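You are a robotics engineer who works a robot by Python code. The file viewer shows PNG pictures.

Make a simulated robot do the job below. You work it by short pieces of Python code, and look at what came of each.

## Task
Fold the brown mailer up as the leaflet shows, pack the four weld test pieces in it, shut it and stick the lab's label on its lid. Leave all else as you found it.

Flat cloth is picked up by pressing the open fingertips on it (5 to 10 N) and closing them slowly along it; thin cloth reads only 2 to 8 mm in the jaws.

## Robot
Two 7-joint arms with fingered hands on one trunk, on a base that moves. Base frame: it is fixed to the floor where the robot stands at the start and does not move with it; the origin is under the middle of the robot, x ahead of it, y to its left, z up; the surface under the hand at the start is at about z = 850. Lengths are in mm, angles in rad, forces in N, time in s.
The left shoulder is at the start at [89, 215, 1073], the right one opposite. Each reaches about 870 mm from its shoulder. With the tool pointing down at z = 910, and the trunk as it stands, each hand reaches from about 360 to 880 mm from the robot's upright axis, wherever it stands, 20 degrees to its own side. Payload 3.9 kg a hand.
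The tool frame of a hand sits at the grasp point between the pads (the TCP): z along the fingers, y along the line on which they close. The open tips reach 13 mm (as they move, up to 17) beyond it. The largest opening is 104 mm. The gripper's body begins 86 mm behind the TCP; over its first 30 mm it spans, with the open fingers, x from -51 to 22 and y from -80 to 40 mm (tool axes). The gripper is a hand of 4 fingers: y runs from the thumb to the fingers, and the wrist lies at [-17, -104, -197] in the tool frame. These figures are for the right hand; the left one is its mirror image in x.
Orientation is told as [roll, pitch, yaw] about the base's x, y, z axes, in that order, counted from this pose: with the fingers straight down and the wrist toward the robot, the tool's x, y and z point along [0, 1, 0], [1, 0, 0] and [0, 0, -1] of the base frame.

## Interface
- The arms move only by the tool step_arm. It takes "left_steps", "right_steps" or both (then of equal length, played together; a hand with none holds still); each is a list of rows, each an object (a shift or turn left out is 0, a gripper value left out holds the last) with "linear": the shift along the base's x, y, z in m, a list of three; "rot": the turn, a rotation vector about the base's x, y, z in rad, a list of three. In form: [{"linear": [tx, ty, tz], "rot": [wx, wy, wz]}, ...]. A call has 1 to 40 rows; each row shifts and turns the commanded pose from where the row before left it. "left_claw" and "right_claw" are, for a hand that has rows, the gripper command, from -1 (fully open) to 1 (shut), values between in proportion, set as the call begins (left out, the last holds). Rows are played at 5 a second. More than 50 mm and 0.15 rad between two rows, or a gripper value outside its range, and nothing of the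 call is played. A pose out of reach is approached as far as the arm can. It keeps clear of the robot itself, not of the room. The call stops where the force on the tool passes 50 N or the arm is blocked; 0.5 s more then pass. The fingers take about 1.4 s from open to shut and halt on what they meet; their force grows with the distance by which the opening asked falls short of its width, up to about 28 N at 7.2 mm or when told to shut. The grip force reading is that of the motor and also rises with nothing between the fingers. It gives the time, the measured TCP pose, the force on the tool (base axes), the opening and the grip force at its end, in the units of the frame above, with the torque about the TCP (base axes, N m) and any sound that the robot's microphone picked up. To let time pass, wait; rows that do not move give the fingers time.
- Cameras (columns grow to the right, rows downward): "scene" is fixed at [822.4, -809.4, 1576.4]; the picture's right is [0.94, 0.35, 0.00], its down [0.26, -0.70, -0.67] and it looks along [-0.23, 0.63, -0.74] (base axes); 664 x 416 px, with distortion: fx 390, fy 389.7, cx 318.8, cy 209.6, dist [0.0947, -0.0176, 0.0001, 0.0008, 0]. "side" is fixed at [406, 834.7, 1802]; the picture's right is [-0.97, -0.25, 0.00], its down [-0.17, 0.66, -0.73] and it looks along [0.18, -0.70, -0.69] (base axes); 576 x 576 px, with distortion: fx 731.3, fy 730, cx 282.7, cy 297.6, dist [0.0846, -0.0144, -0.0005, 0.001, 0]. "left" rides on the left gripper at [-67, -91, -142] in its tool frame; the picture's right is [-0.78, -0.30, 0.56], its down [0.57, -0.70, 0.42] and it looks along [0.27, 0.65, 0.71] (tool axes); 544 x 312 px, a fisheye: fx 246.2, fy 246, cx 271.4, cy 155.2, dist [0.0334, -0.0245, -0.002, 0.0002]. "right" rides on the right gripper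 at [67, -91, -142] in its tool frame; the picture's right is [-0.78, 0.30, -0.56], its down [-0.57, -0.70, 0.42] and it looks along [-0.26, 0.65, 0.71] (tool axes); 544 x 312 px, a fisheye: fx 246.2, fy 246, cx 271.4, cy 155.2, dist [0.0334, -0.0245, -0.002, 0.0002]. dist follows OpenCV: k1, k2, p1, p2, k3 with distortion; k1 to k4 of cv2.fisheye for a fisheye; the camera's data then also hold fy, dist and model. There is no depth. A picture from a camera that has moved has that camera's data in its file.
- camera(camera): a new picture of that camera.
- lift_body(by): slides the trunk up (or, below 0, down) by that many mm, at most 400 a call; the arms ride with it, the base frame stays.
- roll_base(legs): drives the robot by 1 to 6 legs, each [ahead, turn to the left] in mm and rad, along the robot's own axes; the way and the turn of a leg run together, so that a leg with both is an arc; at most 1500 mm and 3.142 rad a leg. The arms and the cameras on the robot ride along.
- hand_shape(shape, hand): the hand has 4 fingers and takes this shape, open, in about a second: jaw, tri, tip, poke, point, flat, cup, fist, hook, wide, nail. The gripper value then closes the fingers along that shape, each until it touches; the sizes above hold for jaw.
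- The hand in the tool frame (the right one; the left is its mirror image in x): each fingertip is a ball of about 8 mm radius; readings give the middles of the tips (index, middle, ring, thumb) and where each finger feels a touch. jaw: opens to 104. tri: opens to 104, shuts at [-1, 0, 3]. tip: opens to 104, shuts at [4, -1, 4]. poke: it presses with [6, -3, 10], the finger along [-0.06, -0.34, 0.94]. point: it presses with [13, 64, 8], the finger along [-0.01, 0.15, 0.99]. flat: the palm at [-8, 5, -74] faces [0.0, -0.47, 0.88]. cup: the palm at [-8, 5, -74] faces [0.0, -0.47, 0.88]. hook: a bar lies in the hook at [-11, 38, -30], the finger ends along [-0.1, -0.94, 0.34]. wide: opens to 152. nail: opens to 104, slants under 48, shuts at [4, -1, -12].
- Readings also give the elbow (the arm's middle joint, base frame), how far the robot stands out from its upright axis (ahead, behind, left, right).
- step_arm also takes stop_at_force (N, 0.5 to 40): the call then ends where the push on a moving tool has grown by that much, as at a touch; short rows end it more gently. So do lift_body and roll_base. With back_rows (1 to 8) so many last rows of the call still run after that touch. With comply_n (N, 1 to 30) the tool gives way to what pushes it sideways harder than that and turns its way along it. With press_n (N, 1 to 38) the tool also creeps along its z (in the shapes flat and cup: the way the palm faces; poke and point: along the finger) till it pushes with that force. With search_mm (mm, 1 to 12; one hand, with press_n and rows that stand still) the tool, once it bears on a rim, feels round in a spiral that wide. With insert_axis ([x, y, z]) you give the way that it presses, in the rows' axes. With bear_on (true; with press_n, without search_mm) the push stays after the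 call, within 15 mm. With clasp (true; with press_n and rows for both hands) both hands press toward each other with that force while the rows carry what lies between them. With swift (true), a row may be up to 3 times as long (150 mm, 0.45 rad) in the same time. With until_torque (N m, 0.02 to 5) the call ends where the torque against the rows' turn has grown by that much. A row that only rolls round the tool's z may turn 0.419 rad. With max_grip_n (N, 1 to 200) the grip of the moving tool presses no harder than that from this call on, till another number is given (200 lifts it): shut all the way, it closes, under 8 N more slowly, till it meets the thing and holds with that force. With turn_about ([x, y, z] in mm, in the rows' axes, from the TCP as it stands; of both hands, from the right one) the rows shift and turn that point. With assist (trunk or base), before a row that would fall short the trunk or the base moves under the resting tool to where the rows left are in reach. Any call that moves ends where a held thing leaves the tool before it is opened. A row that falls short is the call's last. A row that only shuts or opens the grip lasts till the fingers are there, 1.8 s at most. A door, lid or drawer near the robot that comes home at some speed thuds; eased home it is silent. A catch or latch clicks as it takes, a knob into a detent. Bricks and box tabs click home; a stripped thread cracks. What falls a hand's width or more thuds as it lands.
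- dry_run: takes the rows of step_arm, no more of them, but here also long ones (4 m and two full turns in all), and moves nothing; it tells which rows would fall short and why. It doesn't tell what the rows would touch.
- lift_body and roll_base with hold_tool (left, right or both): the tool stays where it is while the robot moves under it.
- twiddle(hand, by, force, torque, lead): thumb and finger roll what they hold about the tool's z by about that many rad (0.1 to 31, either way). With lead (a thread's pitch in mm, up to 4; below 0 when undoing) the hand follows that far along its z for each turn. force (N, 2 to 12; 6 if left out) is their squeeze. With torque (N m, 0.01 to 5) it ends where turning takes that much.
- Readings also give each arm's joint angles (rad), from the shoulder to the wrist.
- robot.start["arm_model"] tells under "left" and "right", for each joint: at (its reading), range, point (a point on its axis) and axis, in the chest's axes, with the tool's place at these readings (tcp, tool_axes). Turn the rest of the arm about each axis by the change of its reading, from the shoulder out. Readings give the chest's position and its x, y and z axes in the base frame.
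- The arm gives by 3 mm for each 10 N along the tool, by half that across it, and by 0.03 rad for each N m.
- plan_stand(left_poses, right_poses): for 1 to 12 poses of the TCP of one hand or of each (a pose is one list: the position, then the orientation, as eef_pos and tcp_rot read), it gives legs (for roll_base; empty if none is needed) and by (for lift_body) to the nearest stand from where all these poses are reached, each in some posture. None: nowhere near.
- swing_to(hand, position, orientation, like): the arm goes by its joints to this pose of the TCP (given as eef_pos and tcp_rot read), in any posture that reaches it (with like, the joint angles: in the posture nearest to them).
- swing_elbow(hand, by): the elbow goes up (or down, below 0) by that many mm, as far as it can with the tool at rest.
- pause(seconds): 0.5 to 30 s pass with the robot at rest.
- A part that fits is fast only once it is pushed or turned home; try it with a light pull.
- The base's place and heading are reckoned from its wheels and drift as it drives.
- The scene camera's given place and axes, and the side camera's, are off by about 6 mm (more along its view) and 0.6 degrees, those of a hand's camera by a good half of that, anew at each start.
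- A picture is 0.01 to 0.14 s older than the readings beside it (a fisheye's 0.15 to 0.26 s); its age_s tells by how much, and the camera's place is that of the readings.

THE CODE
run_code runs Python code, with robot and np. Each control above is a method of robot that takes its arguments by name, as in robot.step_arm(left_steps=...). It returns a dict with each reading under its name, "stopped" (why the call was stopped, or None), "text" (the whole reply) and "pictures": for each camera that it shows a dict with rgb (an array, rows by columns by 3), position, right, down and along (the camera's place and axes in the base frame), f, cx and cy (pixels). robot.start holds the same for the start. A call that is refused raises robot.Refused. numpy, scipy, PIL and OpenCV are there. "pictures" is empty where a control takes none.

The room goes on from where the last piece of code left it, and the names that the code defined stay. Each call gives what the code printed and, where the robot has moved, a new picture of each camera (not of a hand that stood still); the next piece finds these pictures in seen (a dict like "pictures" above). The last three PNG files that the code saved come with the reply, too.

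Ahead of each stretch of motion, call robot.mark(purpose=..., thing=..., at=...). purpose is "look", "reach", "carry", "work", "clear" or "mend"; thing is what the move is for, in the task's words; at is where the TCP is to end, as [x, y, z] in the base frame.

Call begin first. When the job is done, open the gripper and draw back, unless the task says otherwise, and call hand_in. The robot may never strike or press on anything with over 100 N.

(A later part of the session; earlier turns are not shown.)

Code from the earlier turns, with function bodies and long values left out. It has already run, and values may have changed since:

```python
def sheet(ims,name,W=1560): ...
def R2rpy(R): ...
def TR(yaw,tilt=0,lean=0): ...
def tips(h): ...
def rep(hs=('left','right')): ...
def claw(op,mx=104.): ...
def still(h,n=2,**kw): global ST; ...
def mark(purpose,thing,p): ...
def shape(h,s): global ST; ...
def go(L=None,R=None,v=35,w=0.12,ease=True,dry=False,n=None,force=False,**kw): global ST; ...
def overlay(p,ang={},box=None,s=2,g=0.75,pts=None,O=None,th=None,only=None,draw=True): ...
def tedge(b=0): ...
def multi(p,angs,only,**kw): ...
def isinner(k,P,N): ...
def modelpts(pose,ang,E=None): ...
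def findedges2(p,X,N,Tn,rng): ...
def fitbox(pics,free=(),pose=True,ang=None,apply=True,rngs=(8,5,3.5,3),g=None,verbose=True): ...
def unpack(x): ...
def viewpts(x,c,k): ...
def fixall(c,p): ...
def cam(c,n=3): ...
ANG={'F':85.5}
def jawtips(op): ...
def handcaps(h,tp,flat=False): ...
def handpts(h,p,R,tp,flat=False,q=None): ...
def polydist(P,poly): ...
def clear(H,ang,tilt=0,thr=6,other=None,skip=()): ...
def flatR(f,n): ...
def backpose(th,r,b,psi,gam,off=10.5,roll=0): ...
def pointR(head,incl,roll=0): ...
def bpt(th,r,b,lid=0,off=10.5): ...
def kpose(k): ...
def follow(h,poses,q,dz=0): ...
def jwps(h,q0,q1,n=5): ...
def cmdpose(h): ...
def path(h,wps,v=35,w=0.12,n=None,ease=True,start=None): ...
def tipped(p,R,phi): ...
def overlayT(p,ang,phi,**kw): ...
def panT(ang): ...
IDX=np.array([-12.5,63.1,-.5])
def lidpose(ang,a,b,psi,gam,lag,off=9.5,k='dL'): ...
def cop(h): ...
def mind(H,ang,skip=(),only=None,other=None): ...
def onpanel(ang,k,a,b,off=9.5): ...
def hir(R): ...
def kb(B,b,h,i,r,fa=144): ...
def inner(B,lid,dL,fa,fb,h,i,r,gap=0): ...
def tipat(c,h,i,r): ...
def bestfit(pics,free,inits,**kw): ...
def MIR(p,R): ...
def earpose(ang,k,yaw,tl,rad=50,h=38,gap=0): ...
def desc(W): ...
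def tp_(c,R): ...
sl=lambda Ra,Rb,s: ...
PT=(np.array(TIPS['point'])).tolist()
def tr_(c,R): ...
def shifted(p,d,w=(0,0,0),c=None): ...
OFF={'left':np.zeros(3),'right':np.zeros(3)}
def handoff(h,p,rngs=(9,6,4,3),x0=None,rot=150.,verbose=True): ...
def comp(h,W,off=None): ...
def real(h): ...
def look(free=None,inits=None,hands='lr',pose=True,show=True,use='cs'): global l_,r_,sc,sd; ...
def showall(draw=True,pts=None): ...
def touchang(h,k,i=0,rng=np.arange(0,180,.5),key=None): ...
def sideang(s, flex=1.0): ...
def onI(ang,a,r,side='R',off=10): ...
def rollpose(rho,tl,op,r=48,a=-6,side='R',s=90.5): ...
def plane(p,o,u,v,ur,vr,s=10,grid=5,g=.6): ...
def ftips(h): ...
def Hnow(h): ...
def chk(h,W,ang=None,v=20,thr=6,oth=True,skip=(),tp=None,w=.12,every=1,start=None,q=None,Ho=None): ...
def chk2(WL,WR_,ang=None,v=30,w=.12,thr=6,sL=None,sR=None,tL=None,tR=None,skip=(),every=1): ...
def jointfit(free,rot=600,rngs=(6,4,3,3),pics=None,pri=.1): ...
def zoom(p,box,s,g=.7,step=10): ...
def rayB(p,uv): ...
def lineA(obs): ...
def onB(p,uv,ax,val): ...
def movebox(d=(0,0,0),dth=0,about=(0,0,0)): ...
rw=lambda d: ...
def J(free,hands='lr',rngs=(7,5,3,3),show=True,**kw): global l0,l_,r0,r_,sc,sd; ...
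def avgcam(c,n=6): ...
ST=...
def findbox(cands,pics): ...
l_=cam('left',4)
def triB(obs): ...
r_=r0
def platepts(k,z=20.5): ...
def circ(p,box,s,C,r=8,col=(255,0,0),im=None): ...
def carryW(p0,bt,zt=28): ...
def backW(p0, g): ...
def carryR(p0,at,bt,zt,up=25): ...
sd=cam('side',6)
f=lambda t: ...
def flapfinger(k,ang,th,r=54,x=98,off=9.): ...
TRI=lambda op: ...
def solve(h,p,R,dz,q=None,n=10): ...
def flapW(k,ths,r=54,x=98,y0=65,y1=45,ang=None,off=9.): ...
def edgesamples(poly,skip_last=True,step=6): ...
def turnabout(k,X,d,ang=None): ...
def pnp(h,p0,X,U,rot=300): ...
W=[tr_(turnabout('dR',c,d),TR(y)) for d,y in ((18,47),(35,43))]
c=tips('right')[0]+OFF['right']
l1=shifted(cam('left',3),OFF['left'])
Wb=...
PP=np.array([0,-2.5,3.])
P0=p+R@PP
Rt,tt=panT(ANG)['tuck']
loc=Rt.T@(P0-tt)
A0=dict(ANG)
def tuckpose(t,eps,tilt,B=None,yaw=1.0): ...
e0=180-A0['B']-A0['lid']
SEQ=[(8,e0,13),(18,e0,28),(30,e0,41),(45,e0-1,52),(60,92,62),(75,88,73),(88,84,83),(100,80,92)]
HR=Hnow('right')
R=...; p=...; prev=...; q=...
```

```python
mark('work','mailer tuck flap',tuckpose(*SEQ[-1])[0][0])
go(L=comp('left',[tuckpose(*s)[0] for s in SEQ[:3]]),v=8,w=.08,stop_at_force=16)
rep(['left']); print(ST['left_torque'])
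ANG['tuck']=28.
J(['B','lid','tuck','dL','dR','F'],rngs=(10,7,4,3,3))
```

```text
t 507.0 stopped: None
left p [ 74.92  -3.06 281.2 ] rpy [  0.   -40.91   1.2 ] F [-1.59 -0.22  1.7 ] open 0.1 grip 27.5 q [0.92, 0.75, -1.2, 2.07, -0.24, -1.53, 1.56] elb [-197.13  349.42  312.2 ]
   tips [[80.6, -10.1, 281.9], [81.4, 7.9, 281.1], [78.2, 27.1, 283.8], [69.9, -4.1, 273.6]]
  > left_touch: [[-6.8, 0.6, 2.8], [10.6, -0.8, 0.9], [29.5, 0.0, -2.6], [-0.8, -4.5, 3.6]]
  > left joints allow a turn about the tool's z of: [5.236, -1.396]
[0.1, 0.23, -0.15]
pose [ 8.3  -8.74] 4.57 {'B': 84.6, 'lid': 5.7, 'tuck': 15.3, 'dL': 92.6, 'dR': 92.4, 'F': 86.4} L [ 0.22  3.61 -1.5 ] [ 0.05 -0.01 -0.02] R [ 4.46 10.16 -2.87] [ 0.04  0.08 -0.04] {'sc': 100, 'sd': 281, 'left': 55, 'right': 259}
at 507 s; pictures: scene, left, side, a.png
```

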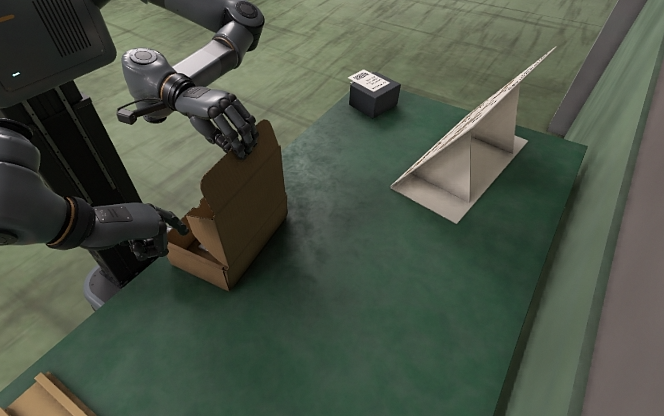

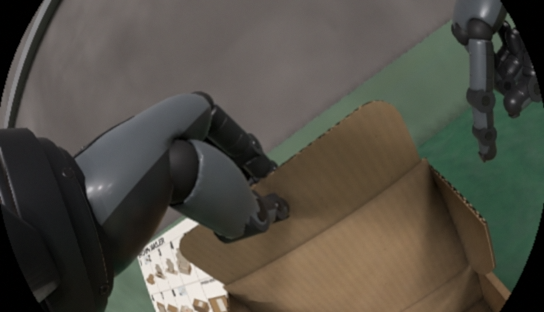

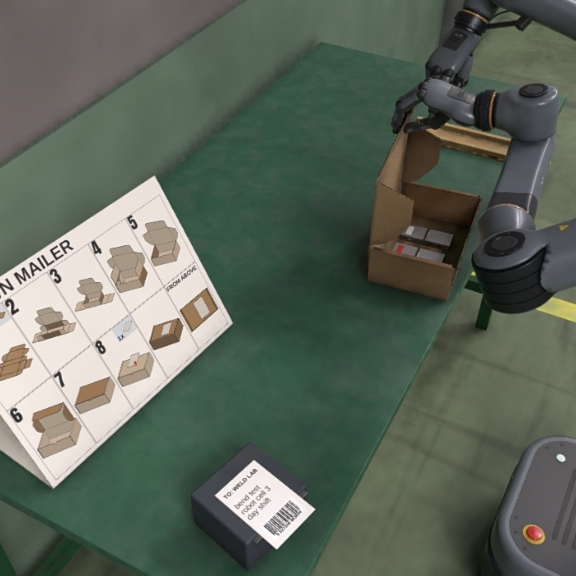

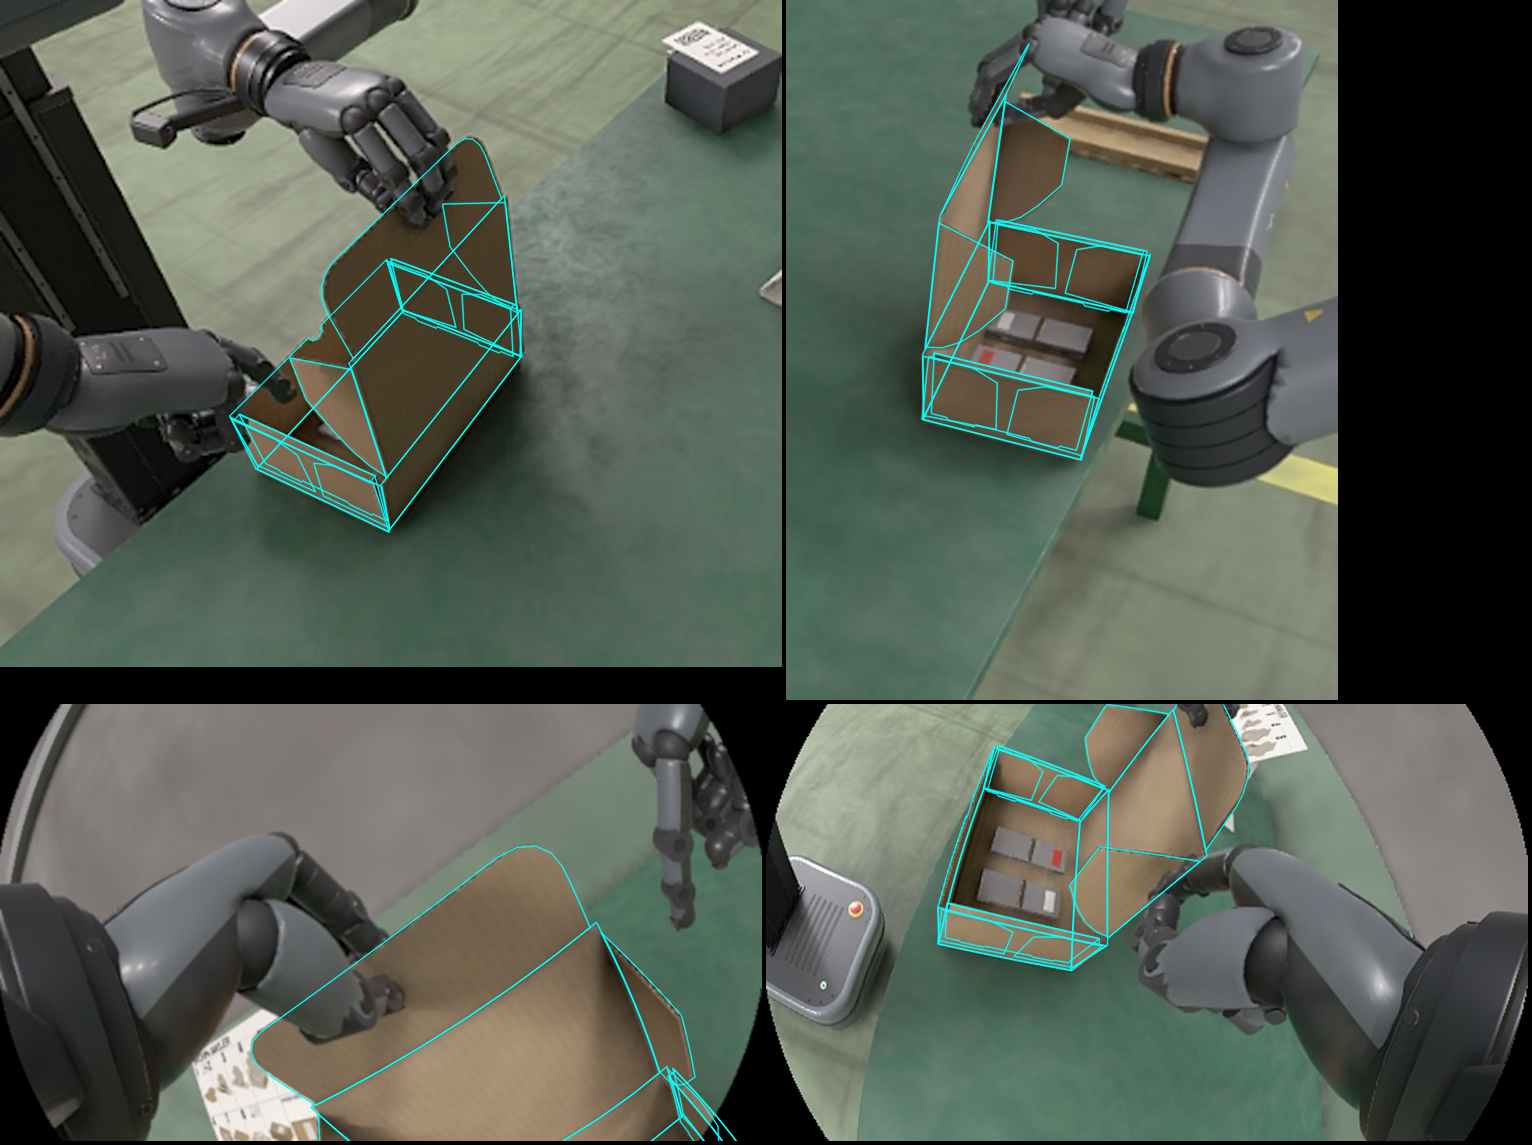

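```python
def replan():
    global loc,A0,e0
    p,R=real('left'); Rt,tt=panT(ANG)['tuck']; loc=Rt.T@(p+R@PP-tt); A0=dict(ANG); e0=180-A0['B']-A0['lid']; print('loc',loc,'eps',e0,'yaw',np.degrees(R2rpy(R)))
replan(); print(tedge(120),tedge(-120))
S=[(28,90,46,None,-3),(42,90,52,None,-2),(56,90,59,None,-1),(66,89,66,None,0)]
go(L=comp('left',[tuckpose(*s)[0] for s in S]),v=7,w=.08,stop_at_force=20)
rep(['left']); print(ST['left_torque'])
ANG['tuck']=58.
J(['B','lid','tuck','dL','dR','F'],rngs=(10,7,4,3,3))
```

```text
loc [354.09   3.96   3.12] eps 89.64240702755279 yaw [  0.   -40.91  -3.36]
-86.03841250888391 -113.35800727612846
t 509.5 stopped: None
left p [ 31.58   0.66 254.3 ] rpy [  0.29 -66.35  -0.44] F [-0.73 -0.59  6.7 ] open 0.1 grip 28.3 q [0.86, 0.68, -1.46, 1.9, -0.86, -1.66, 1.81] elb [-188.3   359.65  278.8 ]
   tips [[36.2, -6.6, 257.3], [35.9, 12.2, 257.9], [34.1, 30.7, 258.4], [30.0, -0.7, 246.2]]
  > left_touch: [[-6.0, -1.3, 3.7], [10.4, 0.2, 3.2], [29.7, 0.1, -0.5], [-1.2, -2.6, 2.1]]
  > left joints allow a turn about the tool's z of: [3.665, -1.745]
[0.19, -0.09, -0.17]
pose [0.26 0.19] 0.1 {'B': 84.6, 'lid': 7.0, 'tuck': 59.6, 'dL': 93.9, 'dR': 92.5, 'F': 86.4} L [-0.39  5.21  0.08] [ 0.01  0.   -0.  ] R [ 4.    9.1  -3.44] [ 0.    0.06 -0.02] {'sc': 123, 'sd': 287, 'left': 32, 'right': 244}
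at 510 s; pictures: scene, left, side, a.png
```

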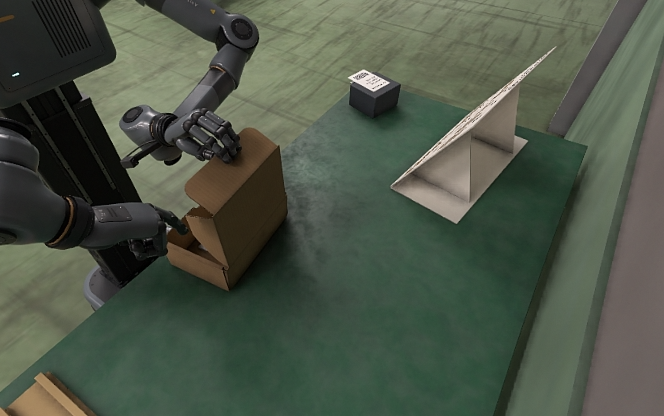

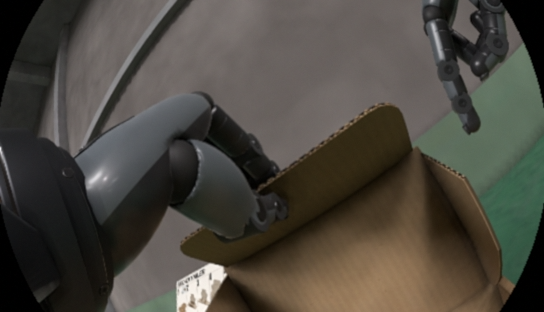

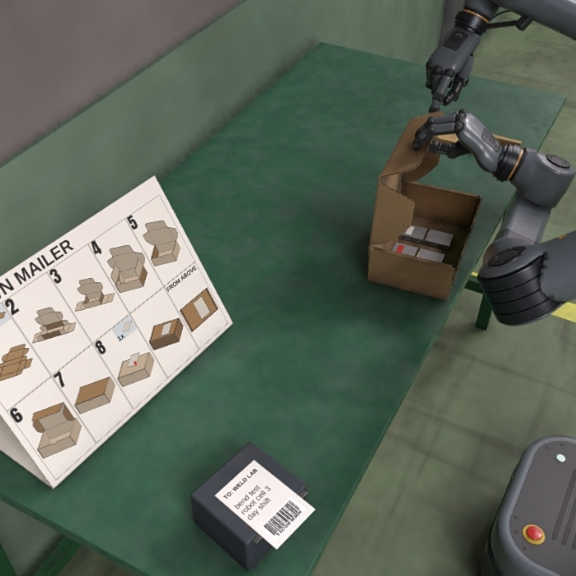

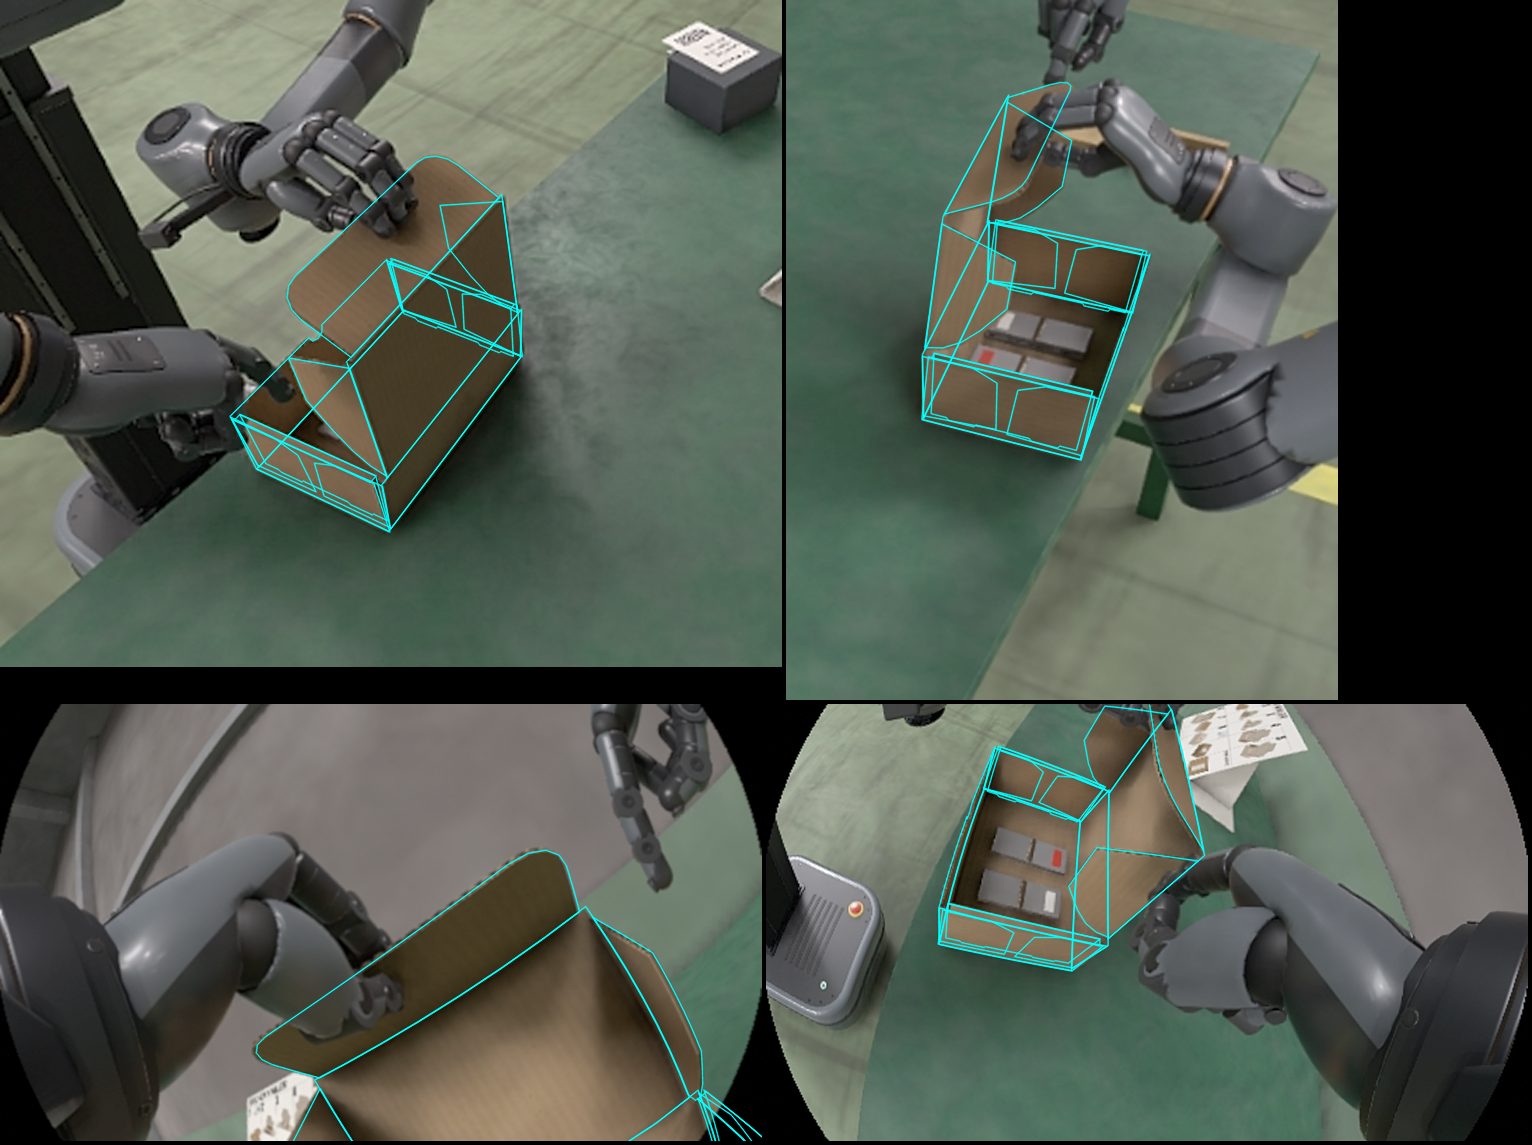

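```python
replan()
S=[(72,87,72,None,0),(86,84,82,None,0),(96,82,89,None,0),(104,80,94,None,0)]
WL=[tuckpose(*s)[0] for s in S]; A1=tuckpose(*S[-1])[1]
def lidfinger(A,x=130,b=-55,off=9.): return onpanel(A,'lid',154.5+x,b,off)
WRr=[tr_(np.array([98,-140,213.]),TR(72)),tr_(np.array([100,-105,212.]),TR(76)),tr_(lidfinger(A1,off=20),TR(82))]
chk2(WL,WRr,ang=A1,v=12,w=.08,thr=12,tR=PT,skip=[(n,'tuck') for n in('index','middle','ring','thumb')],every=2)
for p,R in WRr[:2]: print(clear(handpts('right',p,R,PT),ANG,thr=15))
```

```text
loc [356.13   5.63   3.42] eps 88.47317166515813 yaw [  0.29 -66.35  -0.54]
0 L [ 31.   6. 254.] 0.0 {} R [  34. -207.  213.] 0.0 {}
2 L [ 28.   6. 251.] 0.0 {} R [  48. -207.  213.] 0.0 {}
4 L [ 23.   6. 244.] 0.0 {} R [  73. -206.  213.] 0.0 {}
6 L [ 18.   6. 237.] 0.0 {'thumb1/tuck': 11.8} R [  88. -205.  213.] 0.0 {}
8 L [ 15.   6. 231.] 0.0 {'thumb1/tuck': 9.4} R [  94. -193.  212.] 0.0 {}
10 L [ 12.   6. 224.] 0.0 {'thumb1/tuck': 9.6} R [  97. -169.  211.] 0.0 {}
12 L [ 10.   6. 218.] 0.0 {} R [  95. -149.  211.] 0.0 {}
14 L [  8.   6. 210.] 0.0 {} R [  90. -129.  210.] 0.0 {'thumb/lid': 10.3}
16 L [  7.   6. 206.] 0.0 {} R [  86. -119.  210.] 0.0 {'index/lid': 11.0, 'thumb/lid': 6.2}
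[ 0.82  0.52 -1.65  1.44 -1.31 -1.88  2.09] [ 1.01  0.57 -0.54  1.32  1.49 -1.54 -0.87]
{}
{'index/lid': 8.8, 'index/tuck': 10.4, 'index/dR': 9.1}
at 510 s; pictures: none, as the robot has not moved
```

```python
go(L=comp('left',WL),R=comp('right',WRr),v=11,w=.08)
rep(); print(ST['left_torque'])
ANG.update(tuck=100.,lid=A1['lid'])
J(['B','lid','tuck','dL','dR','F'],rngs=(10,7,4,3,3))
```

```text
t 513.9 stopped: None
left p [  7.04   0.47 208.7 ] rpy [-178.42  -84.8   178.51] F [-2.22  0.04 10.5 ] open 0.1 grip 27.9 q [0.71, 0.5, -1.5, 1.42, -1.45, -1.78, 2.07] elb [-215.76  325.09  227.9 ]
   tips [[9.9, -6.3, 214.2], [9.1, 12.1, 213.9], [6.1, 30.4, 212.8], [10.6, 0.5, 198.3]]
right p [  84.78 -129.21  212.5 ] rpy [-0.34  0.17 81.96] F [-0.04  0.3   0.2 ] open 0.0 grip 0.0 q [1.0, 0.59, -0.52, 1.34, 1.5, -1.55, -0.87] elb [-247.23 -313.31  325.2 ]
   tips [[80.7, -64.8, 211.7], [94.3, -138.0, 269.4], [113.0, -142.7, 274.3], [71.0, -97.1, 238.0]]
  > left_touch: [[-7.1, 0.1, 6.4], [11.2, 0.5, 8.5], [29.9, -0.5, 0.3], [-0.3, -4.1, -0.2]]
  > left joints allow a turn about the tool's z of: [4.712, -1.222]
  > right joints allow a turn about the tool's z of: [2.443, -0.873]
[0.16, -0.37, 0.01]
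pose [ 0.91 -0.72] -0.19 {'B': 85.5, 'lid': 13.9, 'tuck': 102.5, 'dL': 65.0, 'dR': 91.3, 'F': 85.5} L [ 0.46  3.3  -2.9 ] [ 0. -0.  0.] R [ 1.46  8.8  -2.66] [ 0.   -0.02 -0.01] {'sc': 125, 'sd': 189, 'left': 18, 'right': 268}
at 514 s; pictures: scene, right, left, side, a.png
```

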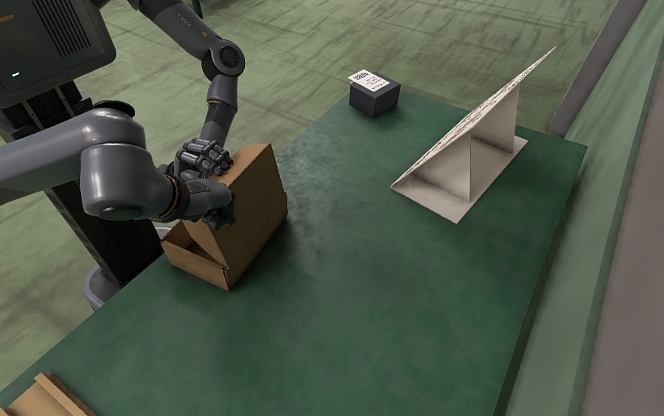

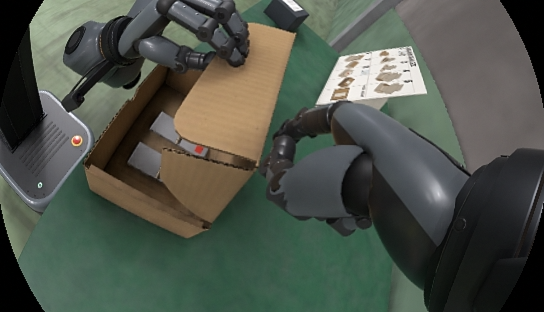

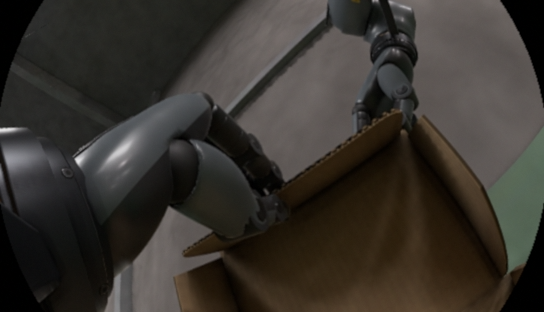

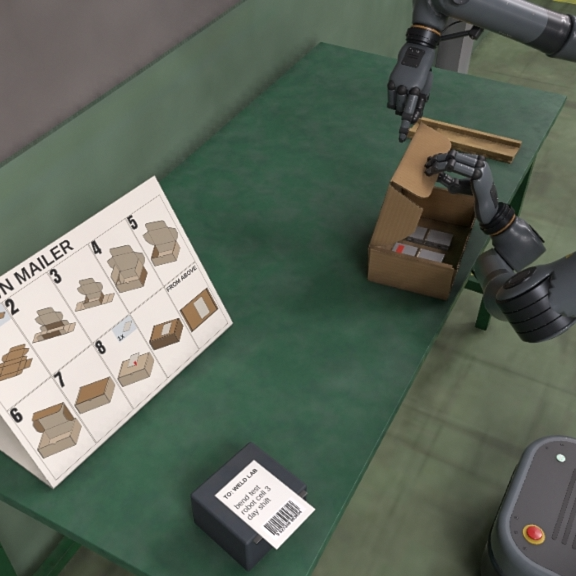

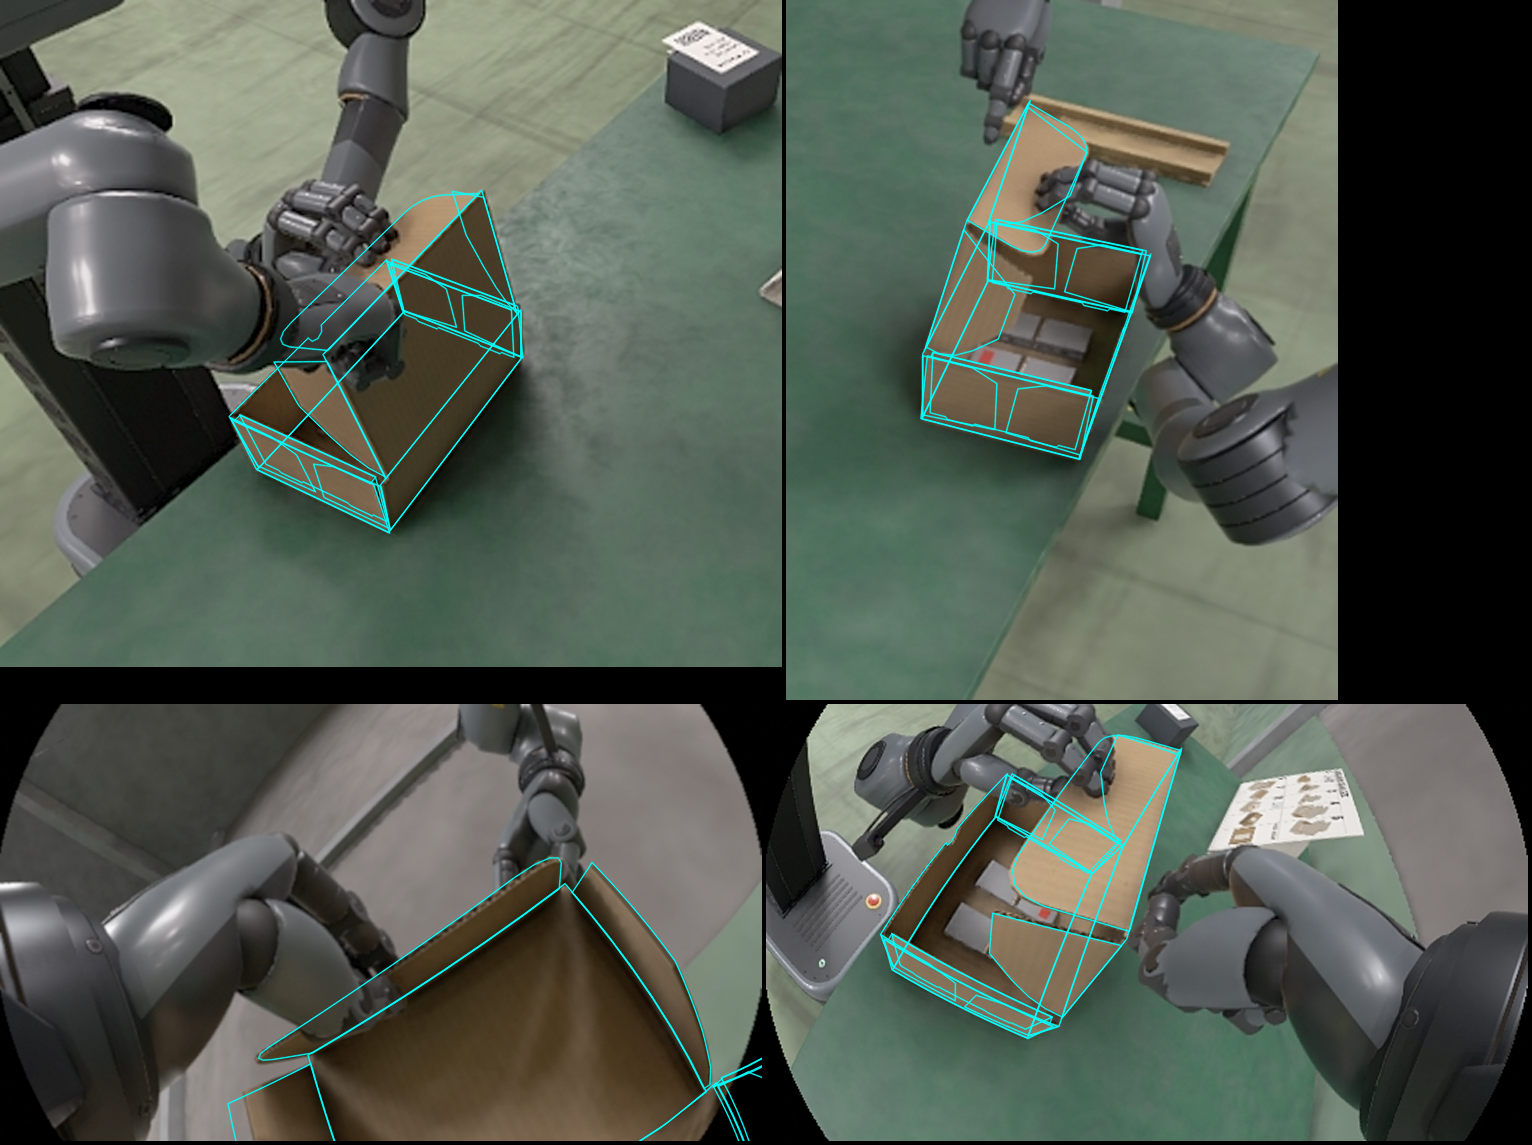

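```python
ANG['dL']=91.
def AA(e,t,B=None):
    B=ANG['B'] if B is None else B
    return {**ANG,'B':B,'lid':180-e-B,'tuck':t}
def tuckfinger(A,r=50,b=5,off=9.): return onpanel(A,'tuck',303.5+r,b,off)
p,R=real('left')
WL=[(p+[-14,0,10],TR(0,88)),(p+[-50,3,22],TR(-3,78)),(np.array([-110,15,225.]),TR(-15,55)),tp_(np.array([-105,15,262.]),TR(-22,35))]
print(WL[-1][0])
q=chk('left',WL,ang=AA(80,70),v=25,thr=15,tp=jawtips(50))
print(clear(handpts('left',*WL[-1],PT),AA(80,60),thr=40))
HRq=ST['right_joint angles']; prevR=real('right'); prevL=WL[-1]; qL=q
for e,t,x,r,tl,B in [(80,60,130,None,0,85.5),(65,60,115,None,0,88),(52,60,95,52,25,89),(52,85,95,52,35,89),(52,107,95,52,40,89),(32,103,85,51,45,89),(23,103,85,48,48,89),(10,95,90,None,0,89),(0,90,100,None,0,89)]:
    A=AA(e,t,B); pR=tr_(lidfinger(A,x),TR(82)); F=follow('right',path('right',[pR],15,.08,start=prevR),HRq); HRq,eR,ptsR=F[-1]; prevR=pR
    HR=handpts('right',*pR,PT,q=ptsR)
    print(e,t,'R',pR[0].round(0),round(eR,1),HRq.round(2),clear(HR,A,thr=12,skip=[('index','lid')]))
    if r:
        pL=tp_(tuckfinger(A,r),TR(-22,tl)); F=follow('left',path('left',[pL],15,.08,start=prevL),qL); qL,eL,ptsL=F[-1]; prevL=pL
        print('      L',pL[0].round(0),round(eL,1),qL.round(2),ptsL[5].round(0),ptsL[3].round(0),clear(handpts('left',*pL,PT,q=ptsL),A,thr=15,other=HR,skip=[('index','tuck')]))
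```

```text
[-147.98   45.85  225.4 ]
0 [  7.   5. 206.] e 0.0 [ 0.71  0.51 -1.5   1.41 -1.46 -1.78  2.08] {'middle/tuck': -5.2, 'index/tuck': -9.8, 'ring/tuck': -8.1, 'index1/tuck': 14.3}
1 [  4.   5. 208.] e 0.0 [ 0.71  0.52 -1.5   1.45 -1.44 -1.77  2.05] {'middle/tuck': -3.1, 'index/tuck': -6.6, 'ring/tuck': -5.5}
2 [ -4.   5. 214.] e 0.0 [ 0.69  0.55 -1.49  1.56 -1.4  -1.75  1.99] {'middle/tuck': 1.2, 'index/tuck': -0.5, 'ring/tuck': 0.3}
3 [-22.   5. 222.] e 0.0 [ 0.67  0.6  -1.49  1.71 -1.34 -1.71  1.91] {'middle/tuck': 6.9, 'index/tuck': 6.6, 'ring/tuck': 8.0}
4 [-43.   7. 228.] e 0.0 [ 0.65  0.65 -1.5   1.86 -1.29 -1.7   1.84] {}
5 [-60.   9. 227.] e 0.0 [ 0.63  0.69 -1.51  1.98 -1.24 -1.66  1.8 ] {}
6 [-76.  10. 227.] e 0.0 [ 0.61  0.74 -1.52  2.09 -1.18 -1.63  1.76] {}
7 [-91.  12. 226.] e 0.0 [ 0.6   0.78 -1.53  2.19 -1.12 -1.6   1.73] {}
8 [-105.   14.  225.] e 0.0 [ 0.59  0.83 -1.54  2.29 -1.05 -1.56  1.7 ] {}
9 [-117.   18.  225.] e 0.0 [ 0.58  0.87 -1.53  2.38 -0.96 -1.54  1.65] {}
10 [-129.   25.  225.] e 0.0 [ 0.39  0.88 -1.39  2.46 -0.92 -1.42  1.5 ] {}
11 [-139.   35.  225.] e 6.0 [-0.72  0.04 -0.96  2.46 -0.98 -0.59  0.45] {}
12 [-146.   43.  225.] e 18.6 [-0.81 -0.06 -1.02  2.46 -0.96 -0.6   0.29] {}
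13 [-148.   46.  225.] e 23.5 [-0.86 -0.11 -1.05  2.46 -0.95 -0.61  0.21] {}
{}
80 60 R [  73. -119.  208.] 0.0 [ 0.96  0.59 -0.52  1.4   1.49 -1.54 -0.84] {'thumb/lid': -2.2, 'index/tuck': 2.3, 'thumb/tuck': -2.2}
65 60 R [  43. -119.  187.] 0.0 [ 0.85  0.64 -0.51  1.56  1.48 -1.51 -0.79] {'thumb/lid': 0.5, 'thumb/tuck': 2.2, 'thumb/dR': 6.6}
52 60 R [  31. -119.  160.] 0.0 [ 0.78  0.65 -0.53  1.61  1.45 -1.48 -0.8 ] {'thumb/lid': 6.5, 'thumb/dR': 11.8}
      L [-115.   38.  172.] 0.0 [-0.76 -0.35 -0.9   2.42 -0.56 -0.89 -0.2 ] [-273.  120.  306.] [-603.  153.  209.] {}
52 85 R [  31. -119.  160.] 0.0 [ 0.78  0.65 -0.53  1.61  1.45 -1.48 -0.8 ] {'thumb/lid': 6.5, 'thumb/dR': 11.8}
      L [-106.   36.  140.] 0.0 [-0.82 -0.24 -0.8   2.34 -0.44 -0.51 -0.17] [-283.  126.  241.] [-622.  184.  210.] {}
52 107 R [  31. -119.  160.] 0.0 [ 0.78  0.65 -0.53  1.61  1.45 -1.48 -0.8 ] {'thumb/lid': 6.5, 'thumb/dR': 11.8}
      L [-92.  35. 119.] 0.0 [-0.78 -0.21 -0.72  2.25 -0.36 -0.34 -0.17] [-277.  128.  202.] [-616.  194.  201.] {}
32 103 R [  15. -119.  132.] 0.0 [ 0.7   0.66 -0.54  1.66  1.43 -1.44 -0.81] {}
      L [-111.   33.   68.] 0.0 [-0.83 -0.16 -0.67  2.1  -0.29 -0.03 -0.18] [-302.  129.  133.] [-630.  209.  208.] {}
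23 103 R [   7. -119.  121.] 0.0 [ 0.67  0.67 -0.55  1.68  1.42 -1.42 -0.81] {}
      L [-112.   32.   44.] 0.0 [-0.81 -0.15 -0.63  2.   -0.25  0.11 -0.19] [-305.  129.   98.] [-625.  214.  203.] {'index/F': 5.2}
10 95 R [  -5. -119.  104.] 0.0 [ 0.62  0.68 -0.55  1.72  1.4  -1.4  -0.82] {}
0 90 R [ -19. -119.   88.] 0.0 [ 0.57  0.69 -0.56  1.76  1.38 -1.37 -0.82] {}
at 514 s; pictures: none, as the robot has not moved
```

```python
p,R=real('left')
WL=[(p+[-12,0,11],TR(0,89)),(p+[-42,3,21],TR(-4,80)),(np.array([-72,22,220.]),TR(-18,70))]
q=chk('left',WL,ang=AA(80,70),v=25,thr=15,tp=jawtips(50),every=2)
print(WL[-1][0]+WL[-1][1]@IDX, clear(handpts('left',*WL[-1],PT),AA(80,60),thr=60))
HRq=ST['right_joint angles']; prevR=real('right'); prevL=WL[-1]; qL=q; allL=list(WL)
for e,t,x,r,tl,B in [(52,60,95,52,55,89),(52,85,95,52,55,89),(52,107,95,52,55,89),(32,103,85,51,55,89),(23,103,85,48,55,89)]:
    A=AA(e,t,B); pR=tr_(lidfinger(A,x,b=-50),TR(88)); F=follow('right',path('right',[pR],15,.08,start=prevR),HRq); HRq,eR,ptsR=F[-1]; prevR=pR
    HR=handpts('right',*pR,PT,q=ptsR)
    print(e,t,'R',pR[0].round(0),round(eR,1),HRq.round(2),clear(HR,A,thr=12,skip=[('index','lid')]))
    pL=tp_(tuckfinger(A,r),TR(-28,tl)); F=follow('left',path('left',[pL],15,.08,start=prevL),qL); qL,eL,ptsL=F[-1]; prevL=pL; allL.append(pL)
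    print('      L',pL[0].round(0),round(eL,1),qL.round(2),ptsL[5].round(0),ptsL[3].round(0),clear(handpts('left',*pL,PT,q=ptsL),A,thr=15,other=HR,skip=[('index','tuck')]))
go(L=comp('left',allL),v=25,dry=True);
```

```text
0 [  7.   5. 206.] e 0.0 [ 0.71  0.51 -1.5   1.41 -1.46 -1.78  2.08] {'middle/tuck': -5.2, 'index/tuck': -9.8, 'ring/tuck': -8.1, 'index1/tuck': 14.3}
2 [ -6.   5. 217.] e 0.0 [ 0.69  0.56 -1.49  1.58 -1.39 -1.74  1.98] {'middle/tuck': 4.1, 'index/tuck': 3.0, 'ring/tuck': 3.4}
4 [-45.  10. 227.] e 0.0 [ 0.66  0.71 -1.52  1.91 -1.29 -1.64  1.9 ] {}
6 [-69.  20. 222.] e 0.0 [ 0.66  0.89 -1.57  2.09 -1.26 -1.51  1.96] {}
7 [-72.  22. 220.] e 0.0 [ 0.66  0.92 -1.58  2.11 -1.26 -1.48  1.98] {}
[-55.78   3.59 279.47] {'index/tuck': 45.0}
52 60 R [  38. -113.  160.] 0.0 [ 0.83  0.61 -0.54  1.52  1.49 -1.52 -0.91] {'thumb/lid': 9.2}
      L [-92.  33. 147.] 0.0 [ 0.65  1.07 -1.67  2.15 -1.18 -1.24  2.11] [-280.  151.  174.] [-255.  467.  305.] {'middle/tuck': 7.9, 'thumb/tuck': 10.0, 'ring1/tuck': 3.7, 'ring/tuck': 5.2, 'middle1/tuck': 6.4}
52 85 R [  38. -113.  160.] 0.0 [ 0.83  0.61 -0.54  1.52  1.49 -1.52 -0.91] {'thumb/lid': 9.2}
      L [-89.  33. 124.] 0.0 [ 0.64  1.03 -1.68  2.07 -1.21 -1.24  2.16] [-276.  151.  152.] [-254.  461.  296.] {'ring1/tuck': 12.8, 'ring/tuck': 14.3}
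52 107 R [  38. -113.  160.] 0.0 [ 0.83  0.61 -0.54  1.52  1.49 -1.52 -0.91] {'thumb/lid': 9.2}
      L [-78.  33. 108.] 0.0 [ 0.64  1.01 -1.68  2.   -1.22 -1.22  2.21] [-265.  151.  135.] [-252.  456.  291.] {}
32 103 R [  21. -113.  132.] 0.0 [ 0.76  0.62 -0.56  1.57  1.47 -1.48 -0.92] {}
      L [-100.   33.   61.] 0.0 [ 0.58  0.92 -1.72  1.88 -1.31 -1.27  2.26] [-287.  151.   88.] [-261.  443.  265.] {}
23 103 R [  14. -113.  121.] 0.0 [ 0.73  0.63 -0.56  1.6   1.46 -1.47 -0.92] {}
      L [-103.   33.   40.] 0.0 [ 0.57  0.88 -1.74  1.8  -1.33 -1.28  2.3 ] [-290.  151.   67.] [-263.  436.  255.] {'index/F': 4.3, 'ring1/F': 14.2}
17 ['every row is in reach']
at 514 s; pictures: scene, side
```

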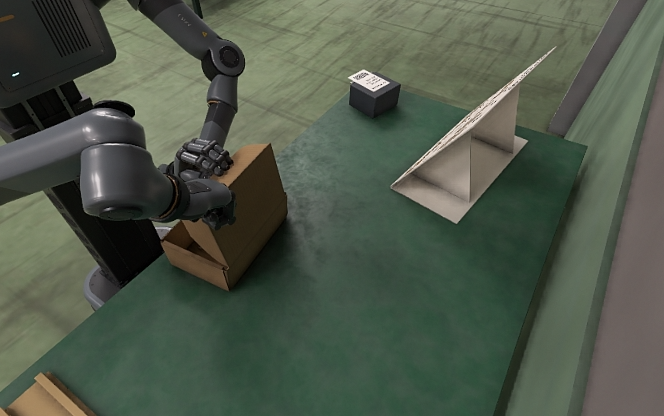

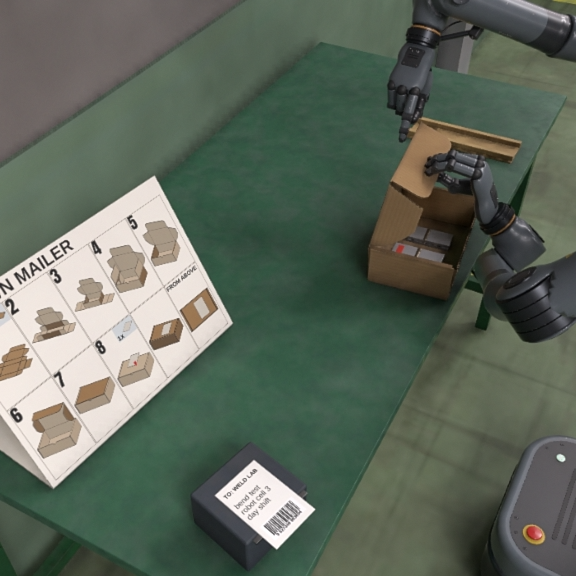

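```python
mark('clear','mailer tuck flap',WL[-1][0])
still('left',1,left_claw=claw(48))
p,R=real('left')
WL=[(p+[-12,0,11],TR(0,89)),(p+[-42,3,21],TR(-4,80)),(np.array([-72,20,220.]),TR(-14,68))]
go(L=comp('left',WL),v=22)
shape('left','point')
rep()
ANG.update(tuck=60.,lid=ANG['lid']-2)
J(['B','lid','tuck','dR','F'],rngs=(10,7,4,3,3))
```

```text
t 520.1 stopped: None
left p [-72.7   18.23 216.2 ] rpy [ -0.86 -66.29 -12.78] F [-0.68 -0.18 -0.6 ] open 0.1 grip 0.0 q [0.6, 0.84, -1.52, 2.12, -1.19, -1.52, 1.87] elb [-249.29  426.32  256.2 ]
   tips [[-50.5, 0.9, 271.1], [-116.9, 40.3, 229.3], [-121.1, 60.8, 229.7], [-88.2, 0.4, 256.4]]
right p [  85.68 -127.94  213.1 ] rpy [-0.17  0.11 82.15] F [0.56 0.37 1.5 ] open 95.8 grip 0.1 q [1.0, 0.59, -0.52, 1.34, 1.5, -1.56, -0.87] elb [-247.08 -313.41  325.2 ]
   tips [[81.4, -63.6, 212.4], [95.4, -136.7, 269.9], [114.1, -141.4, 274.8], [71.1, -95.5, 239.1]]
  > right_touch: [-, -, -, [25.0, 29.5, -19.6]]
pose [-0.81  0.35] -0.04 {'B': 85.9, 'lid': 8.1, 'tuck': 72.9, 'dR': 92.2, 'F': 85.9} L [ 3.04  2.07 -3.34] [ 0.06 -0.02 -0.03] R [ 3.77  8.49 -3.45] [-0.01  0.03 -0.04] {'sc': 132, 'sd': 280, 'left': 86, 'right': 294}
at 520 s; pictures: scene, right, left, side, a.png
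```

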